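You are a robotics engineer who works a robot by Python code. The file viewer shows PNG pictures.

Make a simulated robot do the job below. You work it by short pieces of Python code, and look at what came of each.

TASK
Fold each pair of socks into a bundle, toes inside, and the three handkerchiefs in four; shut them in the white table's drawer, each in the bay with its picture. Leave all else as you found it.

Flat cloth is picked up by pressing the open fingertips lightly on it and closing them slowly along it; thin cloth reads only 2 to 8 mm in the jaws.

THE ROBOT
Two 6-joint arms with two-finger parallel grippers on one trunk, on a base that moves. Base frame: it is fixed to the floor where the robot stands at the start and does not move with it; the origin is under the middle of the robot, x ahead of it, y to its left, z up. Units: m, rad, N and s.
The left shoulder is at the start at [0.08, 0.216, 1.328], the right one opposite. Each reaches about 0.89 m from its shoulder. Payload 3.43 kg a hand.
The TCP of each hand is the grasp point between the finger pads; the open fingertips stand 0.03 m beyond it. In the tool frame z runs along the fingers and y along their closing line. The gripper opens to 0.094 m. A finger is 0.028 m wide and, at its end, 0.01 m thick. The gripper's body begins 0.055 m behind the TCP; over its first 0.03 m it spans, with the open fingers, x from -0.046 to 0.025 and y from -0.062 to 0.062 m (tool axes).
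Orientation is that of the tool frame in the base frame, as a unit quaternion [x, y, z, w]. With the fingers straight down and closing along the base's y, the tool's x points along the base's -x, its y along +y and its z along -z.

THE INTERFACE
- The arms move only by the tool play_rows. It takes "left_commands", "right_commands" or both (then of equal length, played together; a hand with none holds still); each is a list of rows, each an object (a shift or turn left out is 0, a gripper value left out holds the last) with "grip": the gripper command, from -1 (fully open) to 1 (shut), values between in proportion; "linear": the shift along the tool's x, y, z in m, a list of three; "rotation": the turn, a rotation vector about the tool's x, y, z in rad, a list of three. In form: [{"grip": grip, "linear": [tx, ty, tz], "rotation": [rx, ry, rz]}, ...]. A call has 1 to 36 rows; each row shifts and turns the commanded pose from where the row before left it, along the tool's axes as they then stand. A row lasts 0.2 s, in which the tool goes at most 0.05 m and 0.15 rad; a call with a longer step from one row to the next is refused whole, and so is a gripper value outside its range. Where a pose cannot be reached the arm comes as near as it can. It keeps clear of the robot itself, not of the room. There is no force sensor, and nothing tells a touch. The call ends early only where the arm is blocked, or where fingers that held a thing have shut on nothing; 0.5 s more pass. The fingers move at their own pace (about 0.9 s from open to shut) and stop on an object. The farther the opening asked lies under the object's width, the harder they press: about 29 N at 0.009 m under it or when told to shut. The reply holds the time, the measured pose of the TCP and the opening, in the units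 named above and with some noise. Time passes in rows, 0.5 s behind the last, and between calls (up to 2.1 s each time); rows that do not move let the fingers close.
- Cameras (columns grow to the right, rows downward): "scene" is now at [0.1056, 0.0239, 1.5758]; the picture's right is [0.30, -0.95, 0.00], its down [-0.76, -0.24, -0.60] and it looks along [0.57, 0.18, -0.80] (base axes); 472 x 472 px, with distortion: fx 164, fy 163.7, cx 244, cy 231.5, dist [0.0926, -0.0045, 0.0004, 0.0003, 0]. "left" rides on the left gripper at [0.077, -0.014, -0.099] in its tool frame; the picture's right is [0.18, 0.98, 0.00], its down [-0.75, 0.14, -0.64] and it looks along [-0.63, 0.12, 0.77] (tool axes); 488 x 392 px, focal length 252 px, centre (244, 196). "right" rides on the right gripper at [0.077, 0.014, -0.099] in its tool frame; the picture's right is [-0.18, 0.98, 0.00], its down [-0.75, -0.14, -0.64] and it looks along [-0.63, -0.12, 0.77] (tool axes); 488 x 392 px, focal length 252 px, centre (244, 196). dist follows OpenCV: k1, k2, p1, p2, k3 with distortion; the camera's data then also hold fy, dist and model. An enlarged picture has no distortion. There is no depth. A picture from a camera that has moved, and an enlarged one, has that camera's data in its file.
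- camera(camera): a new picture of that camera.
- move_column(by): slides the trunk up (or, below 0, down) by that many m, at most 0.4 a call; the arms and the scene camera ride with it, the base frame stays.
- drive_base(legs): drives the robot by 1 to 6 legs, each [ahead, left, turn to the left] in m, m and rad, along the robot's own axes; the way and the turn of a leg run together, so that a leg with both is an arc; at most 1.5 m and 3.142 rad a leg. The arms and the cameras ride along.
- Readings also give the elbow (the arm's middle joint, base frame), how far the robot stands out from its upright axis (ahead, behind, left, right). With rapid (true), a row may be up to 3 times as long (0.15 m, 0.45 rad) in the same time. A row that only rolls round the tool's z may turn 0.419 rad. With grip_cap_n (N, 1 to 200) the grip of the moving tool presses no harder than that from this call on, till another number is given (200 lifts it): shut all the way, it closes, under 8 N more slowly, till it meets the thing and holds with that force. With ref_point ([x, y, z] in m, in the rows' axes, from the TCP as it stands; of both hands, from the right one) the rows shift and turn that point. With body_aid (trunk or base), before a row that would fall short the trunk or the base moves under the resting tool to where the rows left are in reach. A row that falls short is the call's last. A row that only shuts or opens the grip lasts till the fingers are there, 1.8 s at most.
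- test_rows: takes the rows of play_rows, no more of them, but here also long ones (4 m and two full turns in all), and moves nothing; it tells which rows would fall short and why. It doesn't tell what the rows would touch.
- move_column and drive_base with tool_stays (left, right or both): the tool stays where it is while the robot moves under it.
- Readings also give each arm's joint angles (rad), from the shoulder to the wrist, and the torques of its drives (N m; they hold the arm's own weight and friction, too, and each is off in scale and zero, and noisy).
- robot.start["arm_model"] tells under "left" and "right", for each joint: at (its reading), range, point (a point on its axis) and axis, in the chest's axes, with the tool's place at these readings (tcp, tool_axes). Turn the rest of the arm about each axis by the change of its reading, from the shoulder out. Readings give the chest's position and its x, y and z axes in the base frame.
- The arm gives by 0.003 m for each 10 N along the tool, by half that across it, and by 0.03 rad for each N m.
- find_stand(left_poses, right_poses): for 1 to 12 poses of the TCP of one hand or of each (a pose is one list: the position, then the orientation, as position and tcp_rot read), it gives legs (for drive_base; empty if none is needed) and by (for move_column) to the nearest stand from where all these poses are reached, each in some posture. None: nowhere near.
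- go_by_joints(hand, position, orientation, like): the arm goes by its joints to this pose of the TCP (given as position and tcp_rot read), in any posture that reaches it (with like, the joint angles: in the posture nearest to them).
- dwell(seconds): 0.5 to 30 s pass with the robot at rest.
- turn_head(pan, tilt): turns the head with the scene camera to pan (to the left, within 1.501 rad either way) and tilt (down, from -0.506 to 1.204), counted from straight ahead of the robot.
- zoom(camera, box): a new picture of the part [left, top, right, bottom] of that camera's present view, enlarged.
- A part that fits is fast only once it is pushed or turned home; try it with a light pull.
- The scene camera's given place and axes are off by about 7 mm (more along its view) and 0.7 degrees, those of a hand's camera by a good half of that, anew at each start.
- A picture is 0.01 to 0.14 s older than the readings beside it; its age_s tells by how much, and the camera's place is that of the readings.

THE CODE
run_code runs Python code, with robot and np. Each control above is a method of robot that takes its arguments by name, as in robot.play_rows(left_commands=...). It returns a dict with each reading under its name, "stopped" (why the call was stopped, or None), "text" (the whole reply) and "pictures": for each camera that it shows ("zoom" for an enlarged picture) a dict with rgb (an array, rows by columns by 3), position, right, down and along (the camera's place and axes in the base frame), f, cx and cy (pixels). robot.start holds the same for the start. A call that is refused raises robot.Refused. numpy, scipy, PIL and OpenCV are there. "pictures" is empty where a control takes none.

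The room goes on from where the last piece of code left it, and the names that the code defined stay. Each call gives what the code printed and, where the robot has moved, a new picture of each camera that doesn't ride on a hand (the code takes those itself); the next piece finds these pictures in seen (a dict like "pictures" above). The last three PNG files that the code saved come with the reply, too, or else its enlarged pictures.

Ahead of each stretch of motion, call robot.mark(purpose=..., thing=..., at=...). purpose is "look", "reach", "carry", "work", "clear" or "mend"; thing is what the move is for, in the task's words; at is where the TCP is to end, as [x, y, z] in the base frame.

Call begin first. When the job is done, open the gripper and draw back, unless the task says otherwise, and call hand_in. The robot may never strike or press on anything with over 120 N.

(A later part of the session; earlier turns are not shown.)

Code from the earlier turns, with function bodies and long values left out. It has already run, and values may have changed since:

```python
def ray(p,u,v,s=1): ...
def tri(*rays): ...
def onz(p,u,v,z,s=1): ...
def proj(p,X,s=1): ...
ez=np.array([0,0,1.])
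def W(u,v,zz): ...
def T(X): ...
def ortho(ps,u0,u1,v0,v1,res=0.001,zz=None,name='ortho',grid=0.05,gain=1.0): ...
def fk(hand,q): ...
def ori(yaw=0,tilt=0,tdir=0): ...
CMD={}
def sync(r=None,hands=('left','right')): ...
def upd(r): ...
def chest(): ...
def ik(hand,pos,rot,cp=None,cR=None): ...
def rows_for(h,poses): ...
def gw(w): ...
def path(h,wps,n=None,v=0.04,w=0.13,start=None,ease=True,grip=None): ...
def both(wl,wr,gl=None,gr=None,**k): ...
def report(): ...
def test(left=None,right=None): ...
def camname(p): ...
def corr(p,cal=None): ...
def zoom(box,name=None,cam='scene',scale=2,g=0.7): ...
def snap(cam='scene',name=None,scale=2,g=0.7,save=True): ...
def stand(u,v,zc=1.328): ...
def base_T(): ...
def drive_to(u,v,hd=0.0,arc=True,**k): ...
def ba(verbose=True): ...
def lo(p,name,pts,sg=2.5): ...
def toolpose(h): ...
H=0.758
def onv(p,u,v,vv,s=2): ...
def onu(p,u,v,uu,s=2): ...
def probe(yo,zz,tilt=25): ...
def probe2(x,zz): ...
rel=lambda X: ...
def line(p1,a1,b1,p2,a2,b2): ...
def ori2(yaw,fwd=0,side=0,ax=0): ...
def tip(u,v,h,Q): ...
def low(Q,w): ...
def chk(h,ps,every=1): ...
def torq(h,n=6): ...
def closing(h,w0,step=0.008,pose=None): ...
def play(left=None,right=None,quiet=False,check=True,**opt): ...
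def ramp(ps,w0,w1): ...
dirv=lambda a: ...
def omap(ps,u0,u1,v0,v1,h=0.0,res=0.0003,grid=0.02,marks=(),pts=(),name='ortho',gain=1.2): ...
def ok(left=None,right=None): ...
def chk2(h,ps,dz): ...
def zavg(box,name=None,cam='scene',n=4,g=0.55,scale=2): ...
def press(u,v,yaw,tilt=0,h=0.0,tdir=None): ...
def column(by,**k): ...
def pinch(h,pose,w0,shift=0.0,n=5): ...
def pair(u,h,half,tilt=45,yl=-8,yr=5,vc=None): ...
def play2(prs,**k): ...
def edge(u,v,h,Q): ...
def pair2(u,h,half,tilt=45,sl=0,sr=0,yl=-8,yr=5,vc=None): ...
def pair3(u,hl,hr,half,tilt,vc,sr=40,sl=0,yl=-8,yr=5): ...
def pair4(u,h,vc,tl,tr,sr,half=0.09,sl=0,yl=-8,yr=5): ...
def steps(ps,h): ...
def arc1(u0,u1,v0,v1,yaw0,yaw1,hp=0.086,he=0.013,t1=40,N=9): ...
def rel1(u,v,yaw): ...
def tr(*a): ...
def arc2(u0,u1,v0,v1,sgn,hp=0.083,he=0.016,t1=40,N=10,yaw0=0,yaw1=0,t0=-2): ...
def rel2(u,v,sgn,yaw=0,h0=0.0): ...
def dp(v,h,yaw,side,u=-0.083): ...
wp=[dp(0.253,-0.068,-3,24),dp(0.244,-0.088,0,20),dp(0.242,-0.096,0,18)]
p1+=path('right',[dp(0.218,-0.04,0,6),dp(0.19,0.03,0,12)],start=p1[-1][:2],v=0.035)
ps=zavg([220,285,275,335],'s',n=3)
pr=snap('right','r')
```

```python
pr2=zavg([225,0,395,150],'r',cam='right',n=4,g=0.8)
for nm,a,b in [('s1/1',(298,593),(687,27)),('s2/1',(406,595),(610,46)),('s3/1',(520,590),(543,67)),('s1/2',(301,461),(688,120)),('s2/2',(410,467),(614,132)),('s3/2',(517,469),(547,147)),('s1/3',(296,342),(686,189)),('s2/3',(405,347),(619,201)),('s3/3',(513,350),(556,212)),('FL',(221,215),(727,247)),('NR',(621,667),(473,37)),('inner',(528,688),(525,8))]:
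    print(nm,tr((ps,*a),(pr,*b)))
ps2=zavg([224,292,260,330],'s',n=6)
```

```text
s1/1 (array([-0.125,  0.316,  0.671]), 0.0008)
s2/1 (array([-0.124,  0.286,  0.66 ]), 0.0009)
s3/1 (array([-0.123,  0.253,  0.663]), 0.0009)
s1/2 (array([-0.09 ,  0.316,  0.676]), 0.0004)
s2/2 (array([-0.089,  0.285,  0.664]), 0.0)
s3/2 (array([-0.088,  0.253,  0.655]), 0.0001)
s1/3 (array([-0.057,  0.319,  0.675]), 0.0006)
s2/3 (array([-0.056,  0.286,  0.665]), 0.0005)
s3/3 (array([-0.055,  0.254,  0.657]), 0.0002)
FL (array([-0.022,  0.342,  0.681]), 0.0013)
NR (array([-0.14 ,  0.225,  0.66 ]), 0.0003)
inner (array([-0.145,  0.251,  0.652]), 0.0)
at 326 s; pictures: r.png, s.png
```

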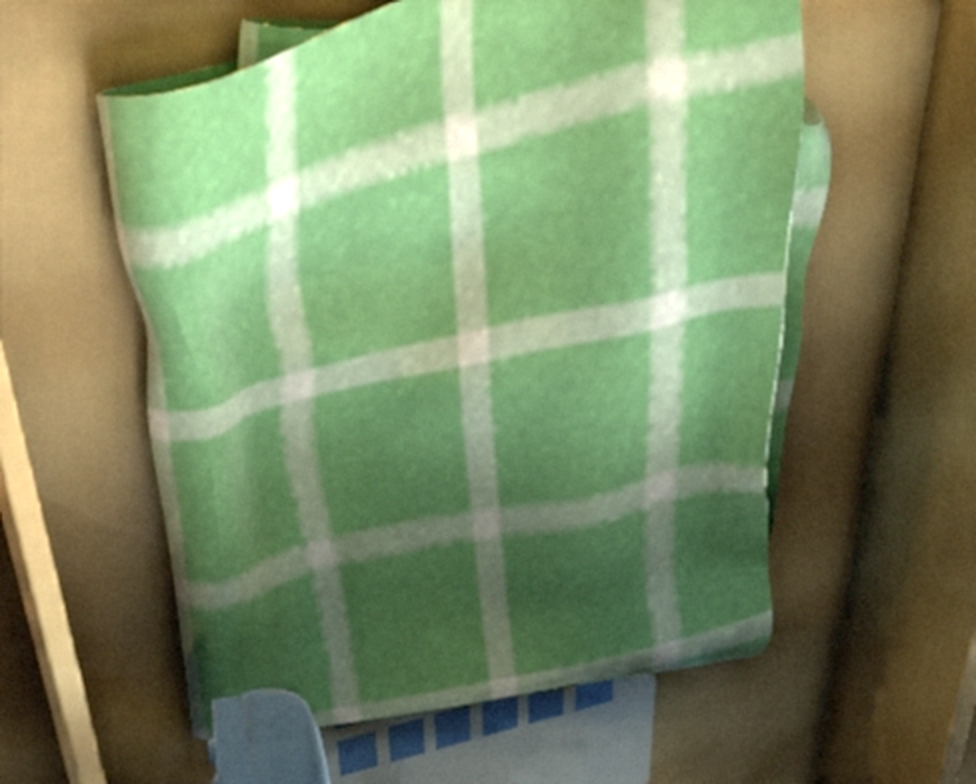

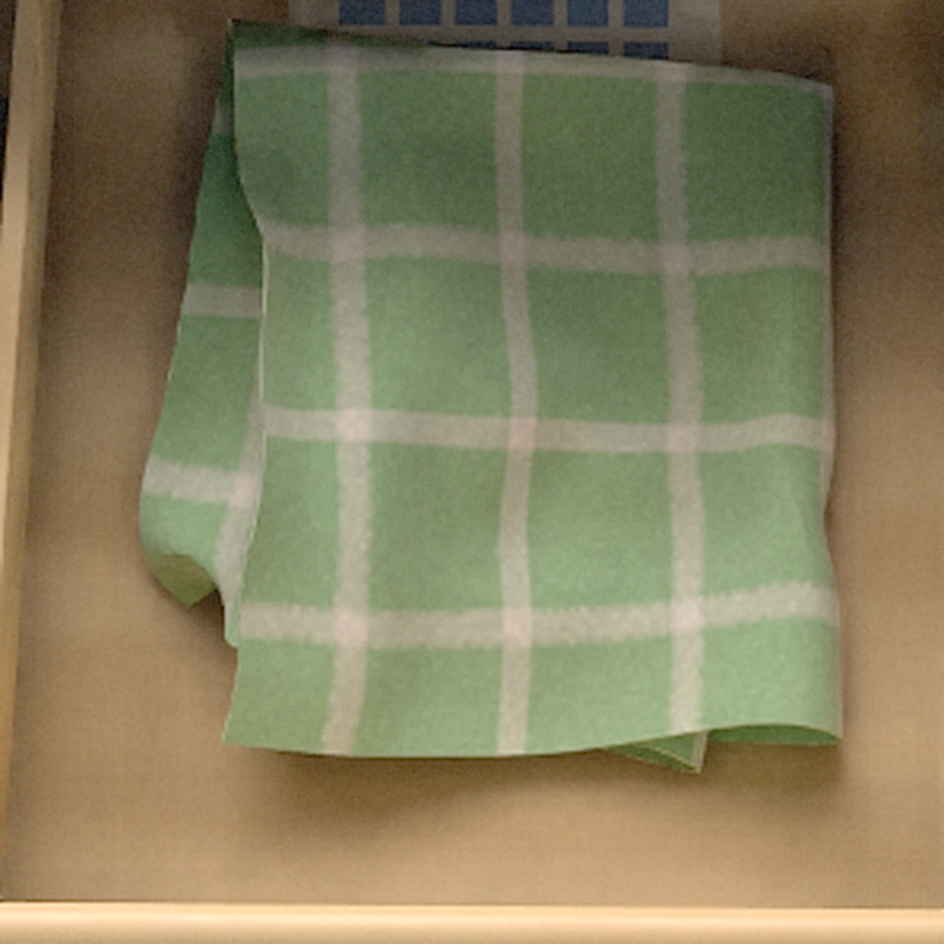

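```python
for nm,a,b in [('2nd st1',(144,478),(825,203)),('2nd st2',(183,298),(792,392)),('2nd corner',(190,605),(808,97)),('2nd bend',(143,535),(827,130)),('top st2 edge',(266,421),(783,285)),('top st3 edge',(263,238),(766,477)),('top st1 edge',(241,620),(801,52)),('top st4 edge',(237,70),(770,620)),('far apex',(232,20),(768,652))]:
    print(nm,tr((ps2,*a),(pr2,*b)))
```

```text
2nd st1 (array([-0.097,  0.358,  0.659]), 0.0003)
2nd st2 (array([-0.065,  0.351,  0.665]), 0.0001)
2nd corner (array([-0.118,  0.347,  0.665]), 0.0024)
2nd bend (array([-0.107,  0.357,  0.657]), 0.0006)
top st2 edge (array([-0.092,  0.333,  0.686]), 0.0001)
top st3 edge (array([-0.058,  0.335,  0.684]), 0.0005)
top st1 edge (array([-0.125,  0.337,  0.678]), 0.0003)
top st4 edge (array([-0.026,  0.342,  0.681]), 0.0003)
far apex (array([-0.017,  0.344,  0.679]), 0.0005)
at 326 s; pictures: none, as the robot has not moved
```

```python
sync()
Qg=ori(0,35,-90); zg=Qg.apply([0,0,1])
c=W(-0.09,0.333,0.686)
def along(d): return (c+(d-0.03)*zg,Qg)
wl=[tip(0.08,0.48,0.15,ori2(0,22,-15)),tip(-0.07,0.40,0.06,ori2(0,3,-32)),along(-0.06),along(-0.025)]
pl1=path('left',wl,v=0.04,grip=gw(0.026))
pr1=path('right',[tip(-0.06,0.11,0.07,ori2(0,5,10)),tip(0.02,0.05,0.10,ori2(0,15,5))],n=8,grip=gw(0.036))
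chk('left',pl1,3)
print(len(pl1),ok(pl1,pr1))
robot.mark(purpose='mend',thing='green handkerchief',at=[float(x) for x in along(0.02)[0]])
play(pl1,pr1)
ps=zavg([205,285,275,335],'s',n=2); pl=snap('left','l')
```

```text
0 [0.181 0.526 0.975] [ 0.06  0.1   2.09  0.08 -1.47 -0.04] 0.406 el [-0.23  0.51  0.97]
3 [0.08  0.492 0.94 ] [ 0.08 -0.03  2.23  0.26 -1.78  0.07] 0.368 el [-0.28  0.51  0.96]
6 [-0.021  0.448  0.891] [ 0.08 -0.25  2.28  0.45 -1.82  0.1 ] 0.354 el [-0.36  0.5   0.97]
9 [-0.081  0.405  0.817] [ 0.03 -0.38  2.1   0.58 -1.68  0.05] 0.404 el [-0.41  0.51  0.98]
12 [-0.09   0.365  0.731] [-0.13 -0.35  1.8   0.62 -1.4   0.03] 0.482 el [-0.4   0.52  0.97]
13 (True, 'every row is in reach')
left T [-0.0893  0.3638  0.7296] err mm [ 0.7 -0.7 -1.5] rot 0.010 w 0.026 q [-0.138, -0.354, 0.0, 1.798, 0.611, -1.384, 0.04] tq [-1.09, 0.99, -0.07, 6.24, 0.64, 0.06, 0.06]
right T [0.0123 0.0473 0.8872] err mm [ 0.1 -0.2  0.3] rot 0.005 w 0.0358 q [0.188, -0.175, 0.0, 2.246, 0.14, -1.827, -0.124] tq [0.0, 3.35, 0.01, 5.29, 0.12, 0.45, -0.01]
t 329.3 chest [-0.3869  0.2936  1.3278] hd 0.004 stopped None
at 329 s; pictures: scene, s.png, l.png
```

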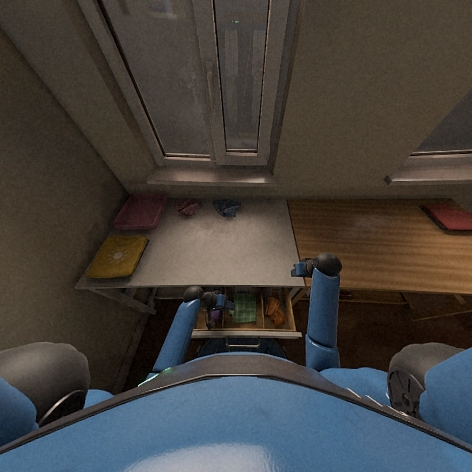

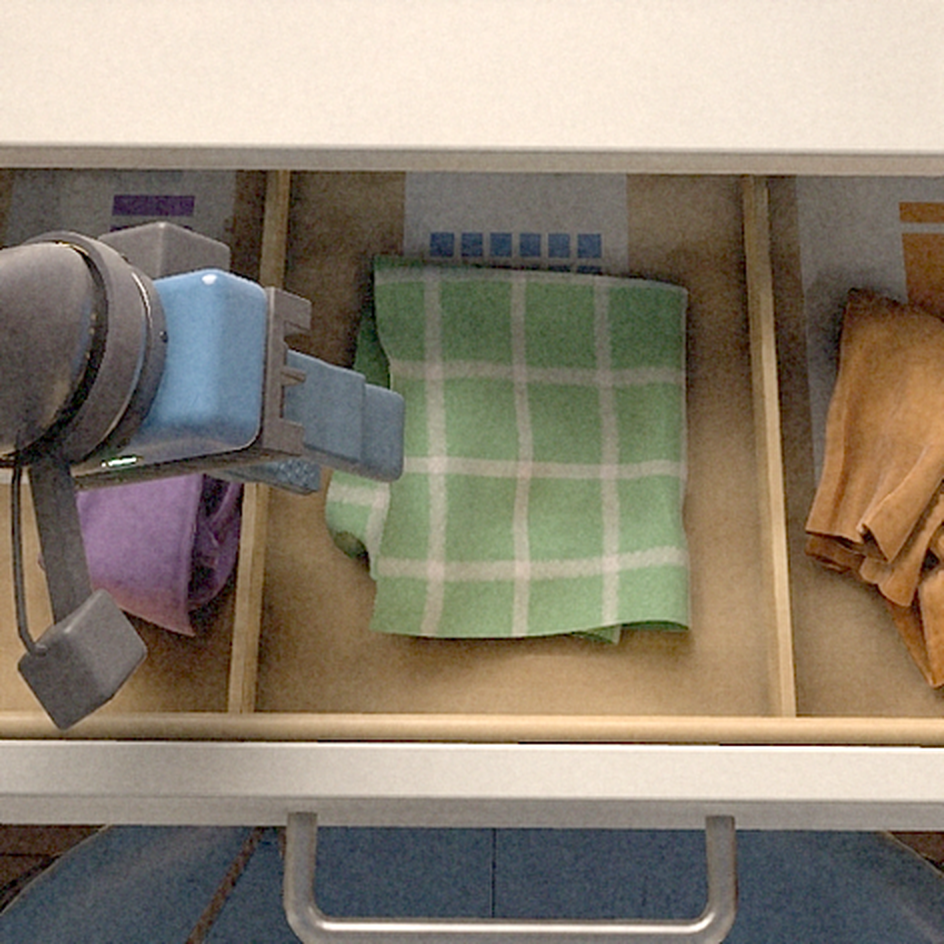

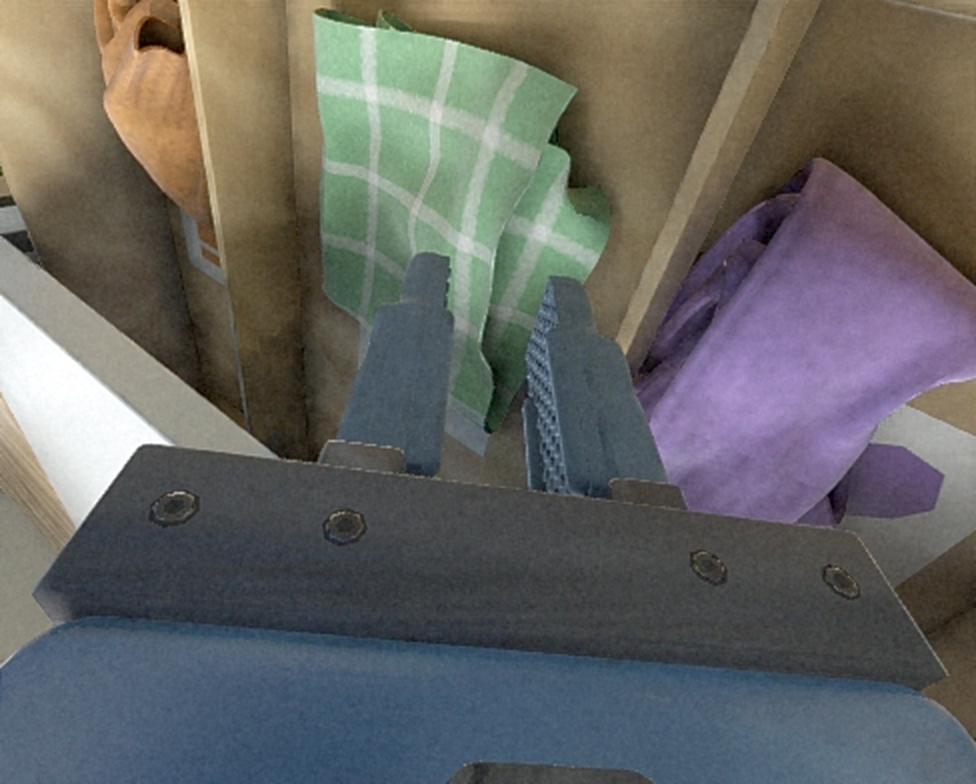

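```python
pl2=zavg([215,30,325,130],'l',cam='left',n=6,g=0.6)
pl3=zavg([210,130,300,230],'l2',cam='left',n=6,g=0.55)
pl4=zavg([150,0,230,50],'l3',cam='left',n=6,g=0.6)
```

```text
at 329 s; pictures: l.png, l2.png, l3.png
```

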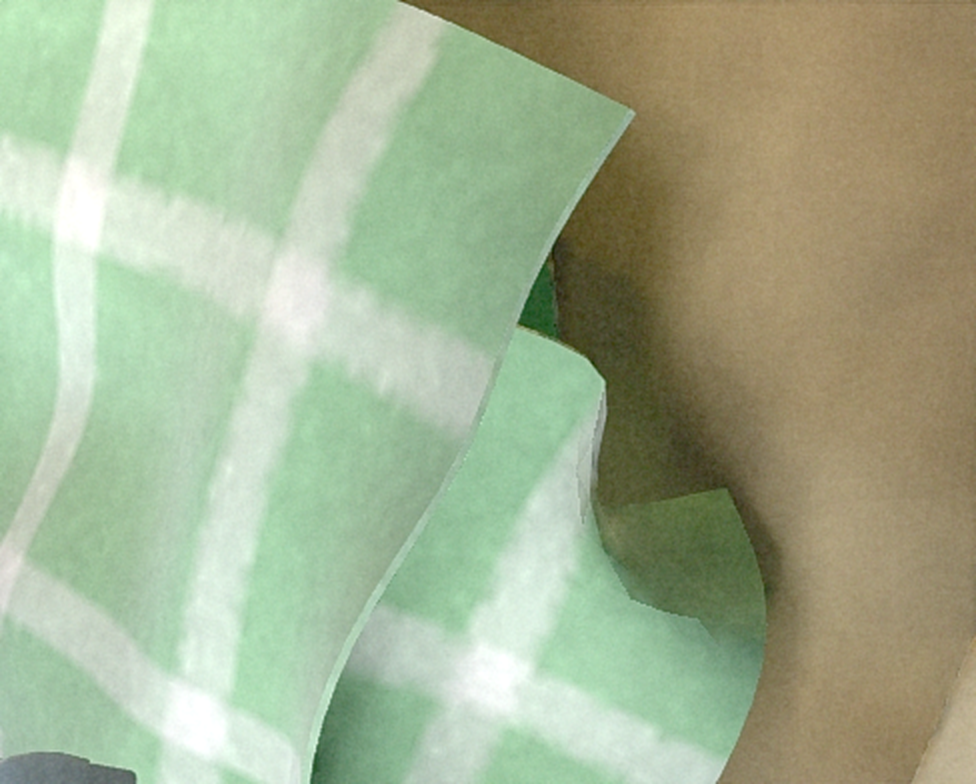

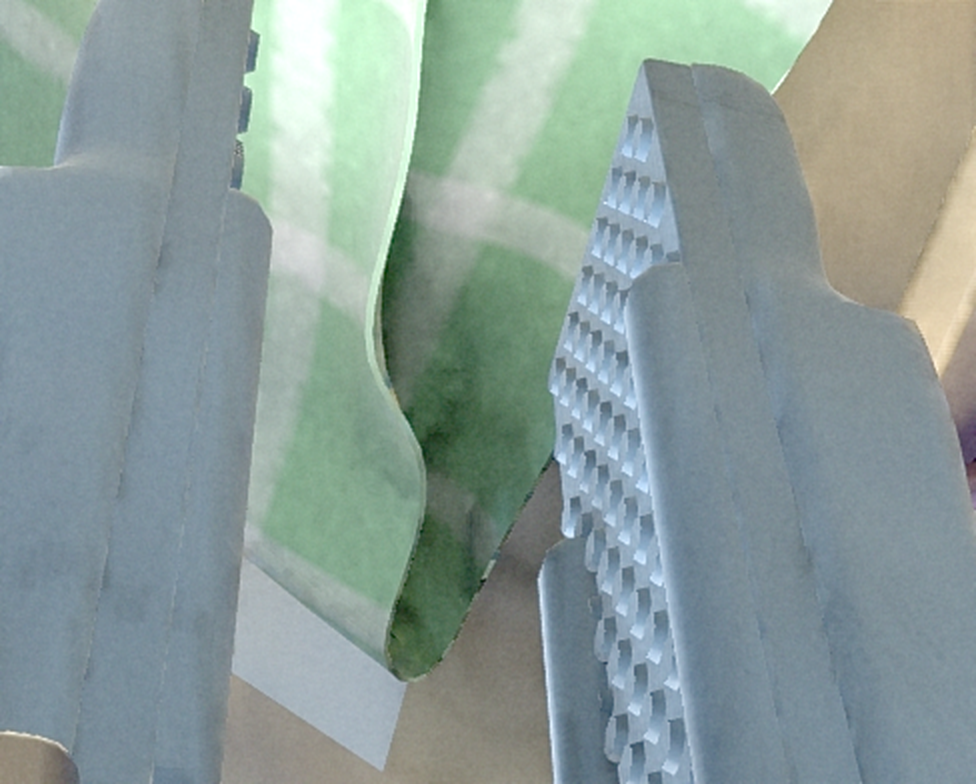

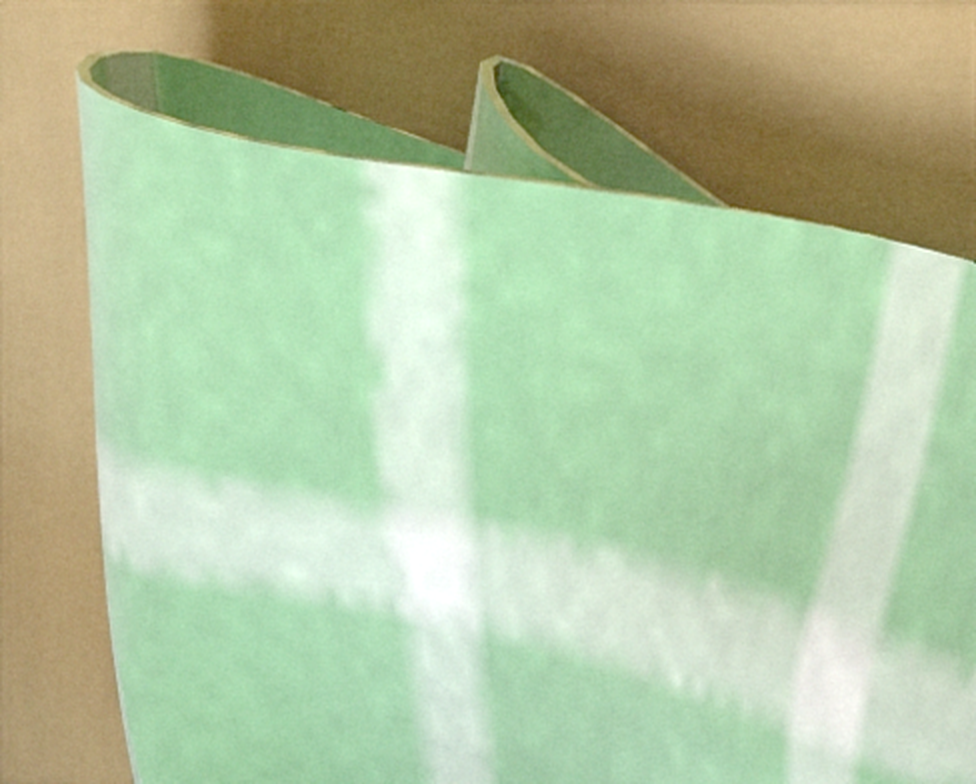

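```python
sync()
def byouter(v,z,lean,w,u=-0.082):
    Q=ori(0,lean,-90); y=Q.apply([0,1,0])
    return [W(u,v,z)-y*w/2-0.03*Q.apply([0,0,1]),Q,gw(w)]
key=[byouter(0.361,0.690,24,0.05),byouter(0.361,0.680,16,0.066),byouter(0.3605,0.668,9,0.066),byouter(0.3605,0.657,8,0.066),byouter(0.3605,0.654,8,0.066),byouter(0.352,0.6545,14,0.066),byouter(0.343,0.656,21,0.058),byouter(0.339,0.659,26,0.045),byouter(0.334,0.665,29,0.032),byouter(0.328,0.670,30,0.016)]
p1=[[CMD['left'][0]+0.004*ez,ori(0,30,-90),gw(0.05)]]+key
p1+=[[p1[-1][0],p1[-1][1],1.0]]
print(steps(p1,'left'))
for x in p1: print(T(x[0]+0.03*x[1].apply([0,0,1])).round(3))
robot.mark(purpose='mend',thing='green handkerchief',at=[float(x) for x in p1[-1][0]])
play(p1)
ps=zavg([205,285,275,335],'s',n=2); pl=snap('left','l')
```

```text
(np.float64(0.01646276004398826), 0.1396263401595463)
[-0.089  0.349  0.708]
[-0.082  0.338  0.7  ]
[-0.082  0.329  0.689]
[-0.082  0.328  0.673]
[-0.082  0.328  0.662]
[-0.082  0.328  0.659]
[-0.082  0.32   0.662]
[-0.082  0.316  0.666]
[-0.082  0.319  0.669]
[-0.082  0.32   0.673]
[-0.082  0.321  0.674]
[-0.082  0.321  0.674]
left T [-0.0813  0.3359  0.6999] err mm [ 0.7 -0.2 -0.1] rot 0.005 w 0.0018 q [-0.305, -0.291, 0.0, 1.682, 0.531, -1.264, 0.171] tq [-1.04, 3.0, -0.07, 6.46, 0.44, 0.07, 0.11]
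right T [0.0122 0.0473 0.887 ] err mm [-0.1  0.  -0.2] rot 0.000 w 0.0358 q [0.188, -0.175, 0.0, 2.246, 0.14, -1.827, -0.124] tq [-0.27, 3.8, 0.02, 5.65, 0.15, 0.36, 0.01]
t 332.3 chest [-0.387   0.2938  1.3277] hd 0.004 stopped None
at 332 s; pictures: scene, s.png, l.png
```

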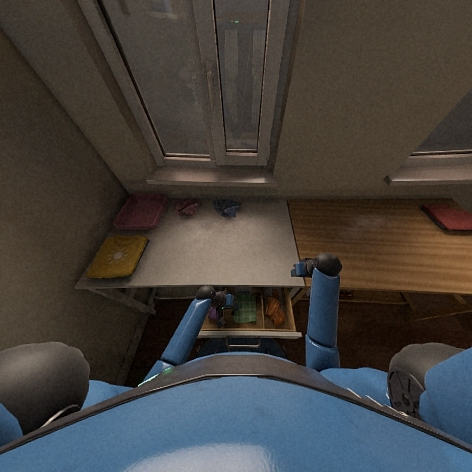

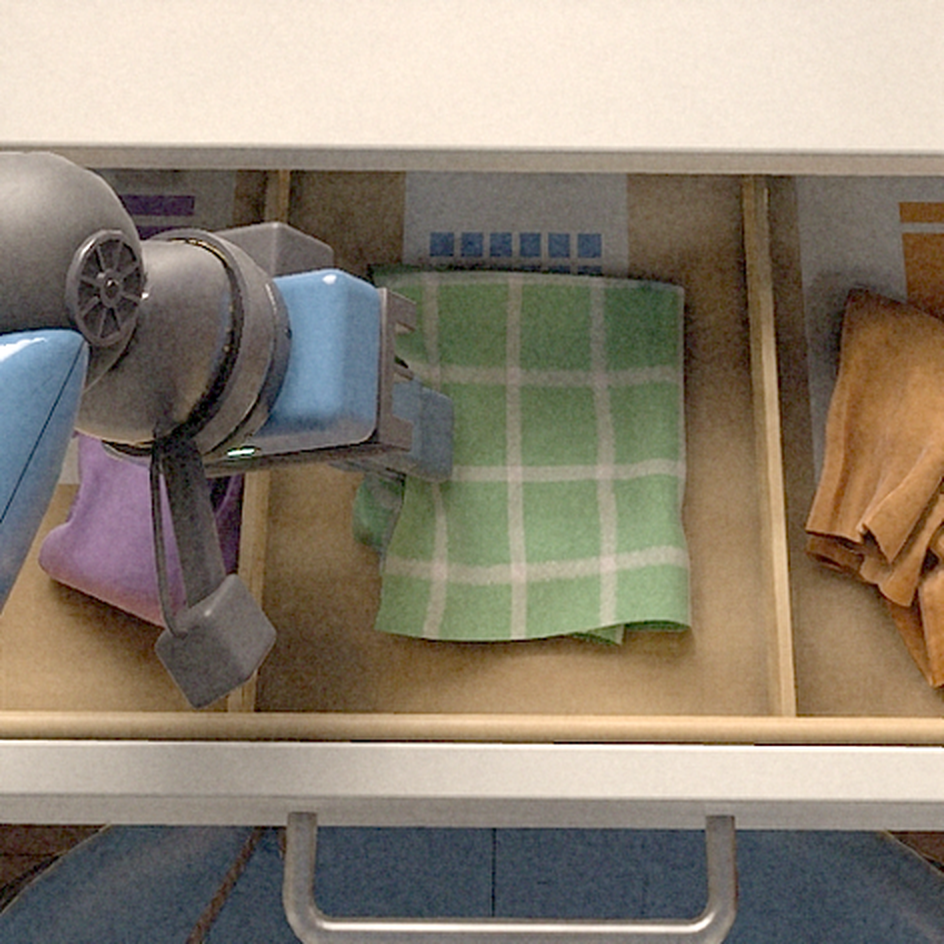

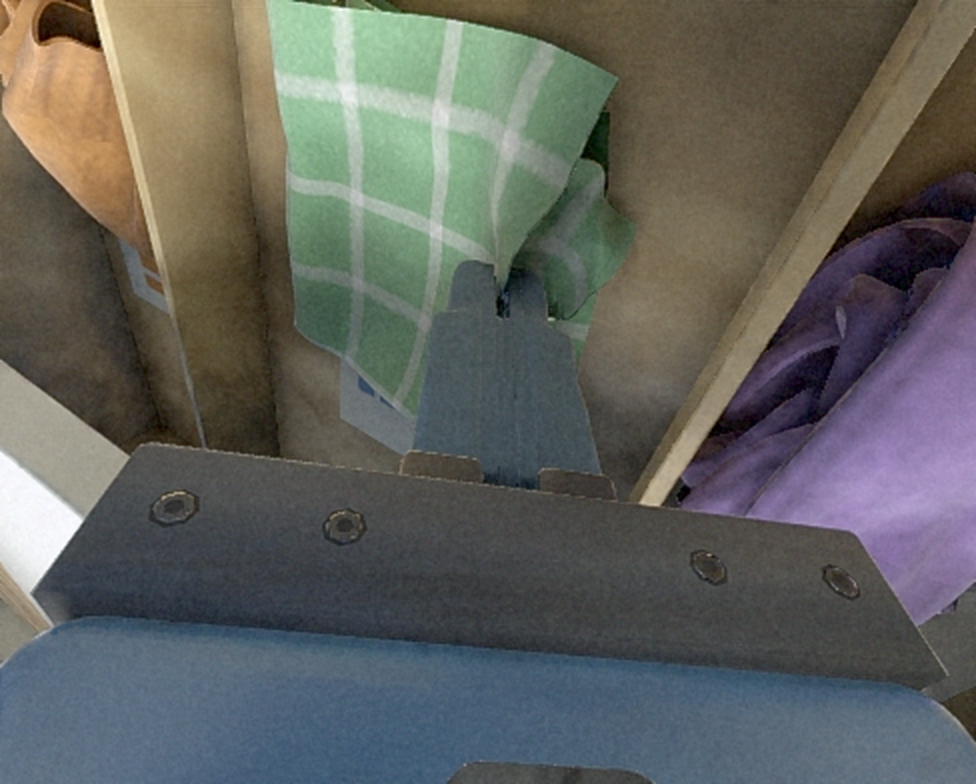

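```python
def tz(u,v,z,Q): return tip(u,v,z-H,Q)
p1=path('left',[tz(-0.082,0.312,0.70,ori(0,30,-90)),tz(-0.08,0.285,0.735,ori(0,28,-90))],v=0.015)
robot.mark(purpose='mend',thing='green handkerchief',at=[float(x) for x in p1[-1][0]])
play(p1)
ps=zavg([205,285,275,335],'s',n=2); pl=snap('left','l'); pl2=zavg([190,30,350,190],'l2',cam='left',n=4,g=0.6)
```

```text
left T [-0.0791  0.2993  0.7618] err mm [0.9 0.2 0.3] rot 0.005 w 0.0018 q [-0.464, -0.274, 0.0, 1.88, 0.447, -1.393, 0.424] tq [-0.43, 2.88, -0.13, 6.91, 0.55, 0.14, 0.02]
right T [0.0124 0.0472 0.8869] err mm [ 0.1 -0.1 -0.3] rot 0.002 w 0.0358 q [0.188, -0.175, 0.0, 2.246, 0.14, -1.827, -0.124] tq [-0.1, 3.87, -0.27, 5.35, 0.12, 0.41, -0.01]
t 333.9 chest [-0.3868  0.2936  1.3277] hd 0.004 stopped None
at 335 s; pictures: scene, s.png, l.png, l2.png
```

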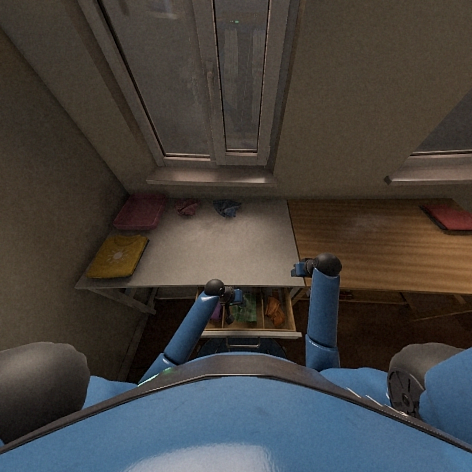

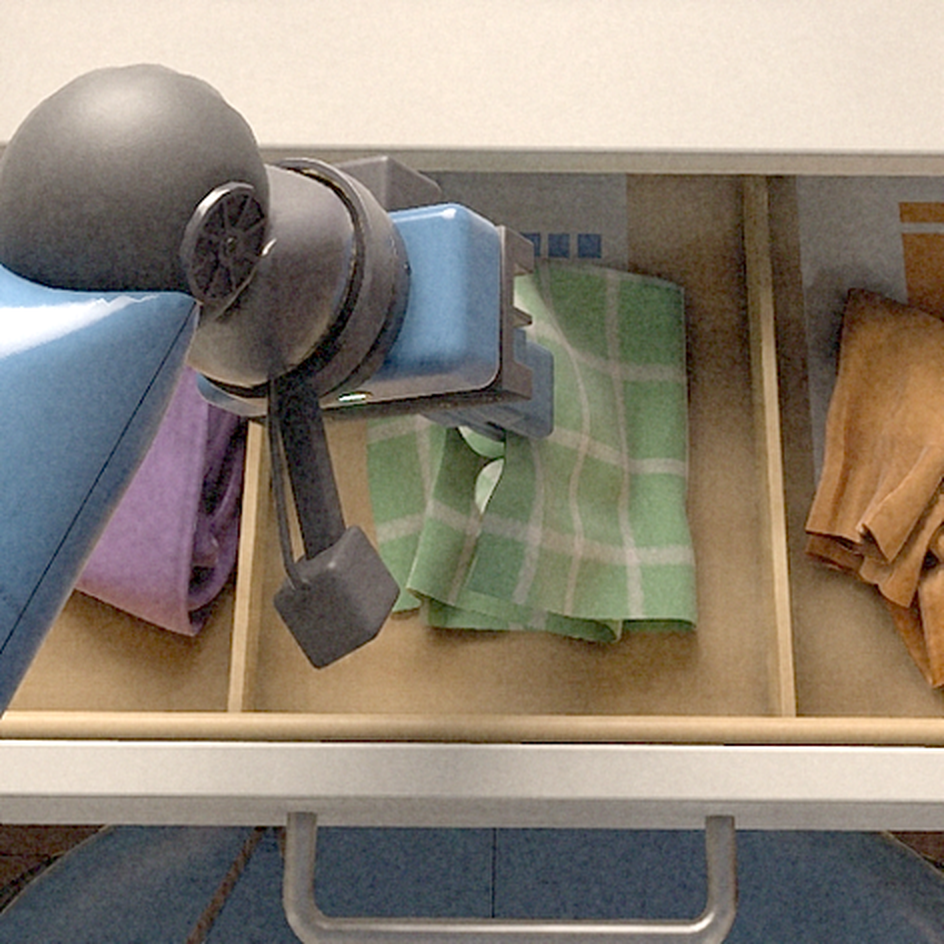

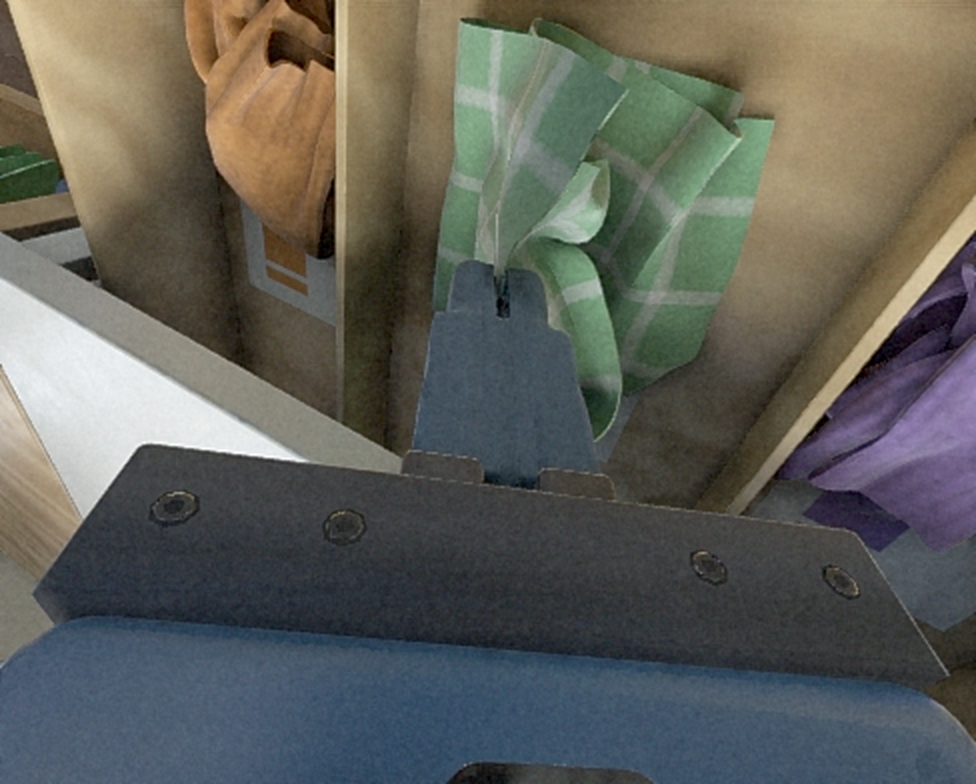

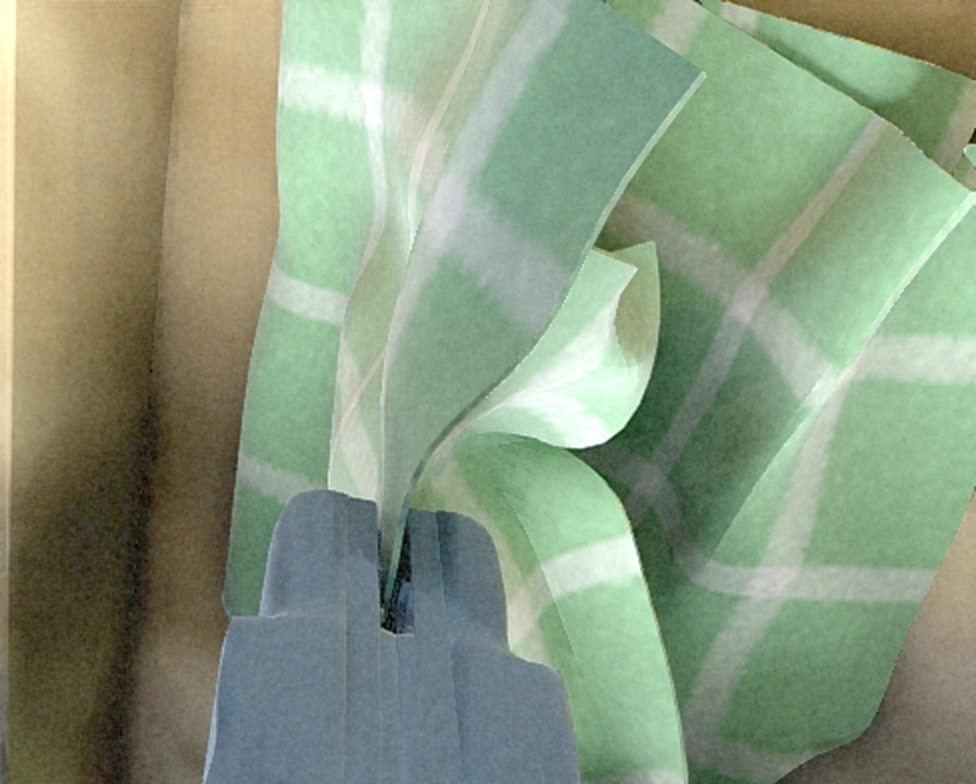

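```python
wp=[tip(-0.08,0.275,0.03,ori(10,18,-70)),tip(-0.075,0.28,0.10,ori(45,18,-20)),tip(-0.055,0.29,0.14,ori(85,24,0)),tip(0.02,0.30,0.125,ori(90,24,0)),tip(0.12,0.30,0.065,ori(90,12,0)),tip(0.20,0.30,0.035,ori(90,2,0)),tip(0.255,0.30,0.02,ori(90,0,0))]
chk('left',wp)
p1=path('left',wp,v=0.028); print(len(p1),ok(p1))
```

```text
0 [-0.083  0.284  0.817] [-0.69 -0.25  2.08  0.16 -1.55  0.88] 0.411 el [-0.35  0.54  0.97]
1 [-0.084  0.283  0.887] [-0.9  -0.2   2.26 -0.16 -1.79  1.62] 0.36 el [-0.33  0.54  0.97]
2 [-0.067  0.29   0.925] [-0.95 -0.14  2.31 -0.36 -1.9   2.27] 0.345 el [-0.32  0.52  0.96]
3 [0.008 0.3   0.91 ] [-0.74 -0.04  2.16 -0.28 -1.79  2.2 ] 0.388 el [-0.29  0.49  0.96]
4 [0.114 0.3   0.852] [-0.51  0.24  1.67 -0.1  -1.72  2.05] 0.513 el [-0.2   0.45  0.98]
5 [0.199 0.3   0.823] [-0.4   0.55  1.1  -0.01 -1.62  1.97] 0.619 el [-0.1   0.42  1.04]
6 [0.255 0.3   0.808] [-0.36  0.86  0.49  0.   -1.35  1.93] 0.678 el [-0.03  0.41  1.12]
26 (True, 'every row is in reach')
at 335 s; pictures: scene
```

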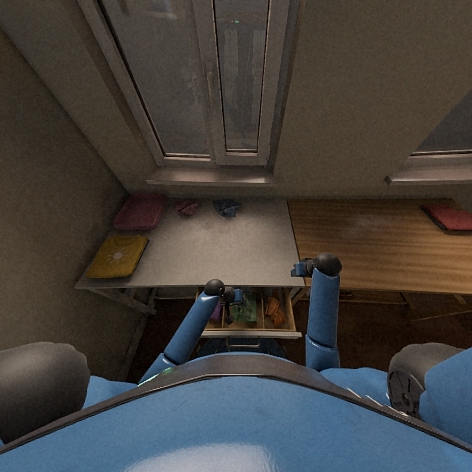

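```python
wp=[tip(-0.08,0.275,0.03,ori(10,18,-70)),tip(-0.077,0.28,0.10,ori(45,18,-20)),tip(-0.06,0.295,0.145,ori(85,24,0)),tip(0.02,0.305,0.13,ori(90,24,0)),tip(0.12,0.31,0.065,ori(90,12,0)),tip(0.20,0.31,0.03,ori(90,7,0)),tip(0.255,0.31,0.014,ori(90,7,0))]
p1=path('left',wp,v=0.026)
robot.mark(purpose='mend',thing='green handkerchief',at=[float(x) for x in p1[-1][0]])
play(p1)
ps=zavg([205,215,290,300],'s',n=2); pl=snap('left','l'); pr=snap('right','r')
```

```text
left T [0.2519 0.3087 0.8019] err mm [ 0.6 -1.3  0.1] rot 0.003 w 0.0018 q [-0.363, 0.688, 0.0, 0.791, -0.04, -1.365, 1.932] tq [-1.0, 20.35, -0.06, 6.72, -0.14, 0.02, 0.08]
right T [0.0122 0.0473 0.887 ] err mm [-0.1  0.  -0.2] rot 0.002 w 0.0358 q [0.188, -0.175, 0.0, 2.244, 0.14, -1.827, -0.124] tq [0.13, 4.03, 0.06, 5.28, 0.14, 0.37, 0.02]
t 340.9 chest [-0.3871  0.2937  1.3277] hd 0.004 stopped None
at 341 s; pictures: scene, s.png, l.png, r.png
```

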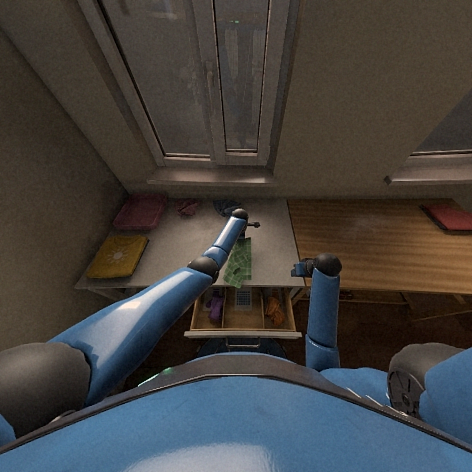

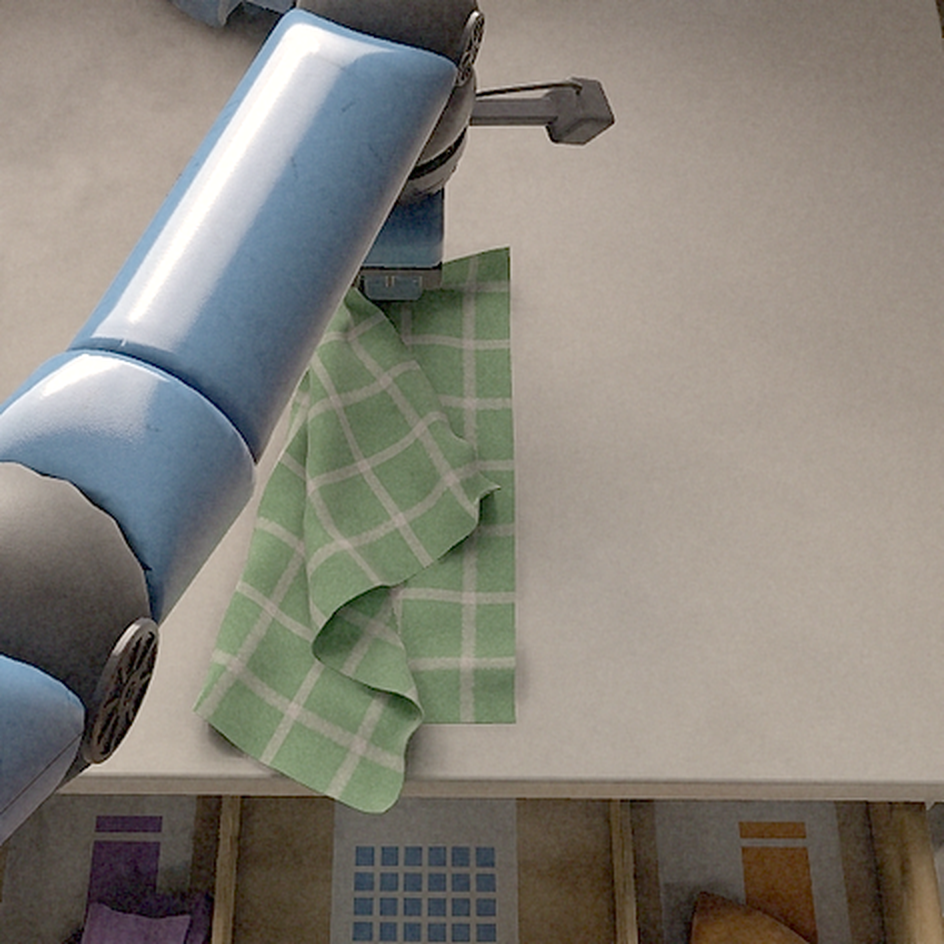

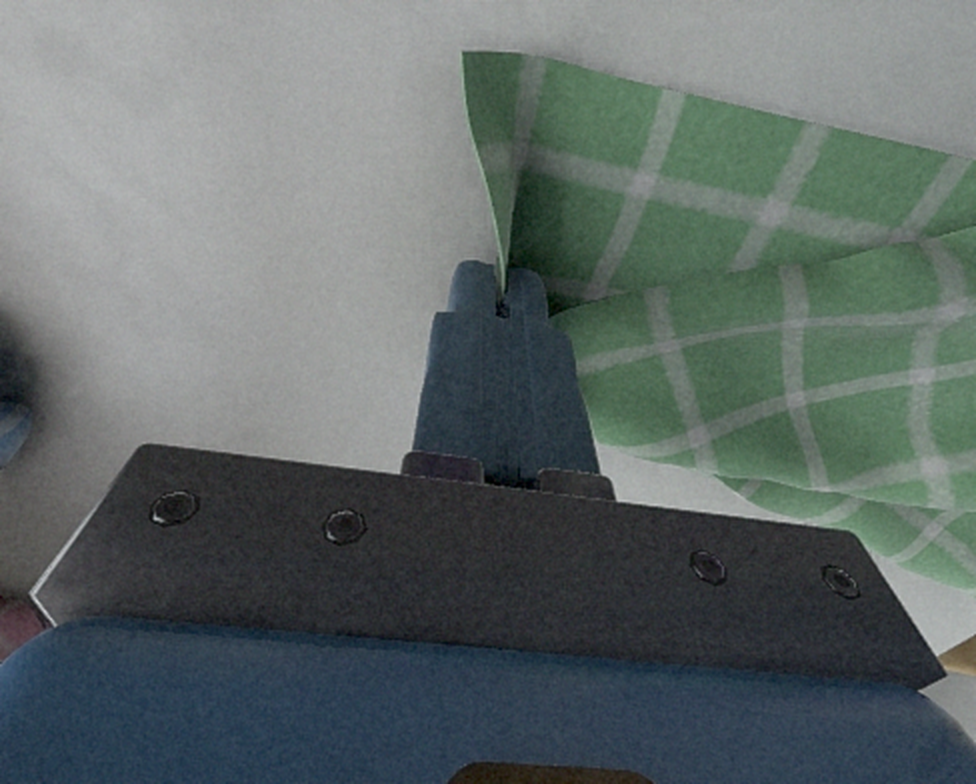

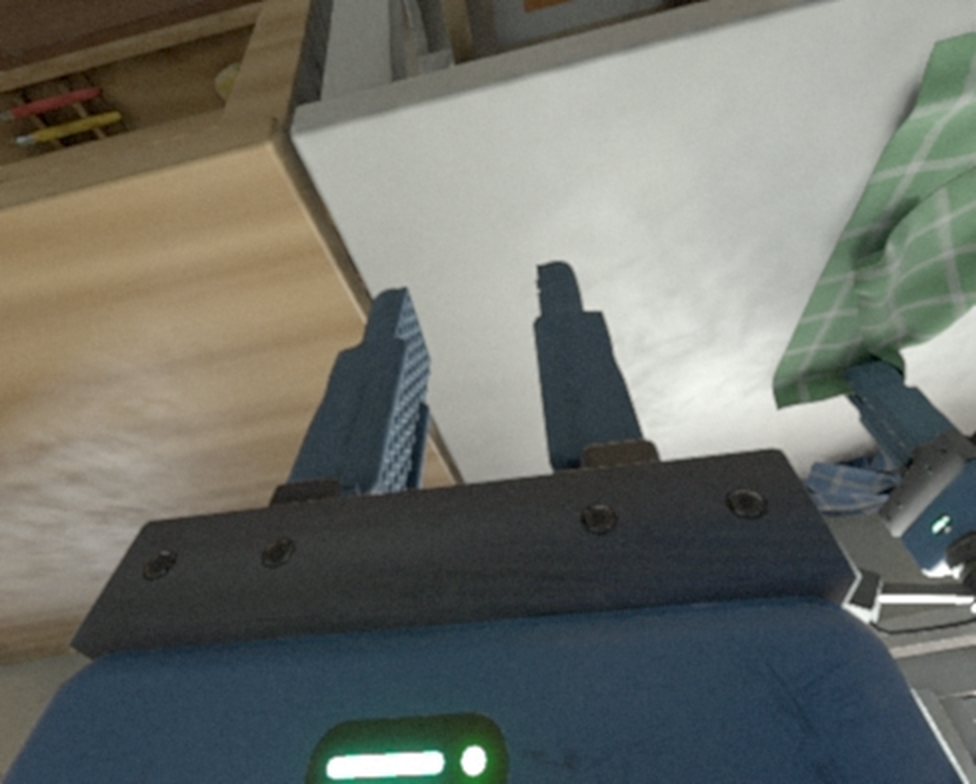

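```python
for nm,xy in dict(c4=(516,723),c1=(510,248),e1=(513,345),e2=(515,600)).items(): print(nm,T(onz(ps,*xy,H+0.002,2))[:2].round(3))
p1=[[*tip(0.255,0.31,0.011,ori(90,9,0)),gw(0.014)],[*tip(0.257,0.31,0.008,ori(90,11,0)),None],[*tip(0.27,0.31,0.0075,ori(90,14,0)),None],[*tip(0.283,0.31,0.0075,ori(90,17,0)),None],[*tip(0.285,0.308,0.022,ori(90,17,0)),None]]
p1+=path('left',[press(0.262,0.285,50,17,0.045,0),press(0.245,0.266,0,16,0.035,0)],start=p1[-1][:2],grip=gw(0.034))
pr1=path('right',[press(0.04,0.16,0,15,0.07,0),press(0.04,0.252,0,15,0.035,0)],n=len(p1),grip=gw(0.034))
chk('left',p1,4)
print(len(p1),steps(p1,'left'),ok(p1,pr1))
robot.mark(purpose='mend',thing='green handkerchief',at=[float(x) for x in p1[-1][0]])
play(p1,pr1)
ps=zavg([205,215,290,300],'s',n=2); pl=snap('left','l'); pr=snap('right','r')
```

```text
c4 [0.023 0.249]
c1 [0.283 0.246]
e1 [0.222 0.246]
e2 [0.082 0.248]
0 [0.25  0.31  0.799] [-0.37  0.65  0.85 -0.06 -1.35  1.94] 0.651 el [-0.08  0.42  1.06]
4 [0.276 0.308 0.809] [-0.37  0.64  0.87 -0.11 -1.24  1.96] 0.648 el [-0.08  0.42  1.06]
8 [0.267 0.302 0.829] [-0.39  0.61  1.   -0.11 -1.33  1.54] 0.632 el [-0.09  0.42  1.05]
12 [0.259 0.29  0.834] [-0.41  0.59  1.04 -0.12 -1.36  1.08] 0.628 el [-0.09  0.42  1.05]
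16 [0.252 0.274 0.83 ] [-0.44  0.61  1.01 -0.12 -1.36  0.63] 0.632 el [-0.09  0.41  1.05]
18 [0.25  0.266 0.826] [-0.46  0.62  0.98 -0.12 -1.34  0.47] 0.636 el [-0.09  0.41  1.05]
19 (np.float64(0.014773286702694205), 0.12084304807718126) (True, 'every row is in reach')
left T [0.2512 0.2646 0.826 ] err mm [ 1.  -1.4  0.3] rot 0.004 w 0.0338 q [-0.457, 0.623, 0.0, 0.965, -0.122, -1.339, 0.461] tq [-1.03, 19.99, -0.07, 6.41, -0.26, 0.14, 0.08]
right T [0.0468 0.2516 0.8245] err mm [ 1.  -0.4 -1.1] rot 0.006 w 0.0328 q [-0.522, -0.014, 0.0, 1.881, -0.134, -1.641, 0.504] tq [0.18, 6.18, 0.04, 5.96, -0.08, 0.48, -0.01]
t 345.2 chest [-0.3869  0.2937  1.3278] hd 0.004 stopped None
at 345 s; pictures: scene, s.png, l.png, r.png
```

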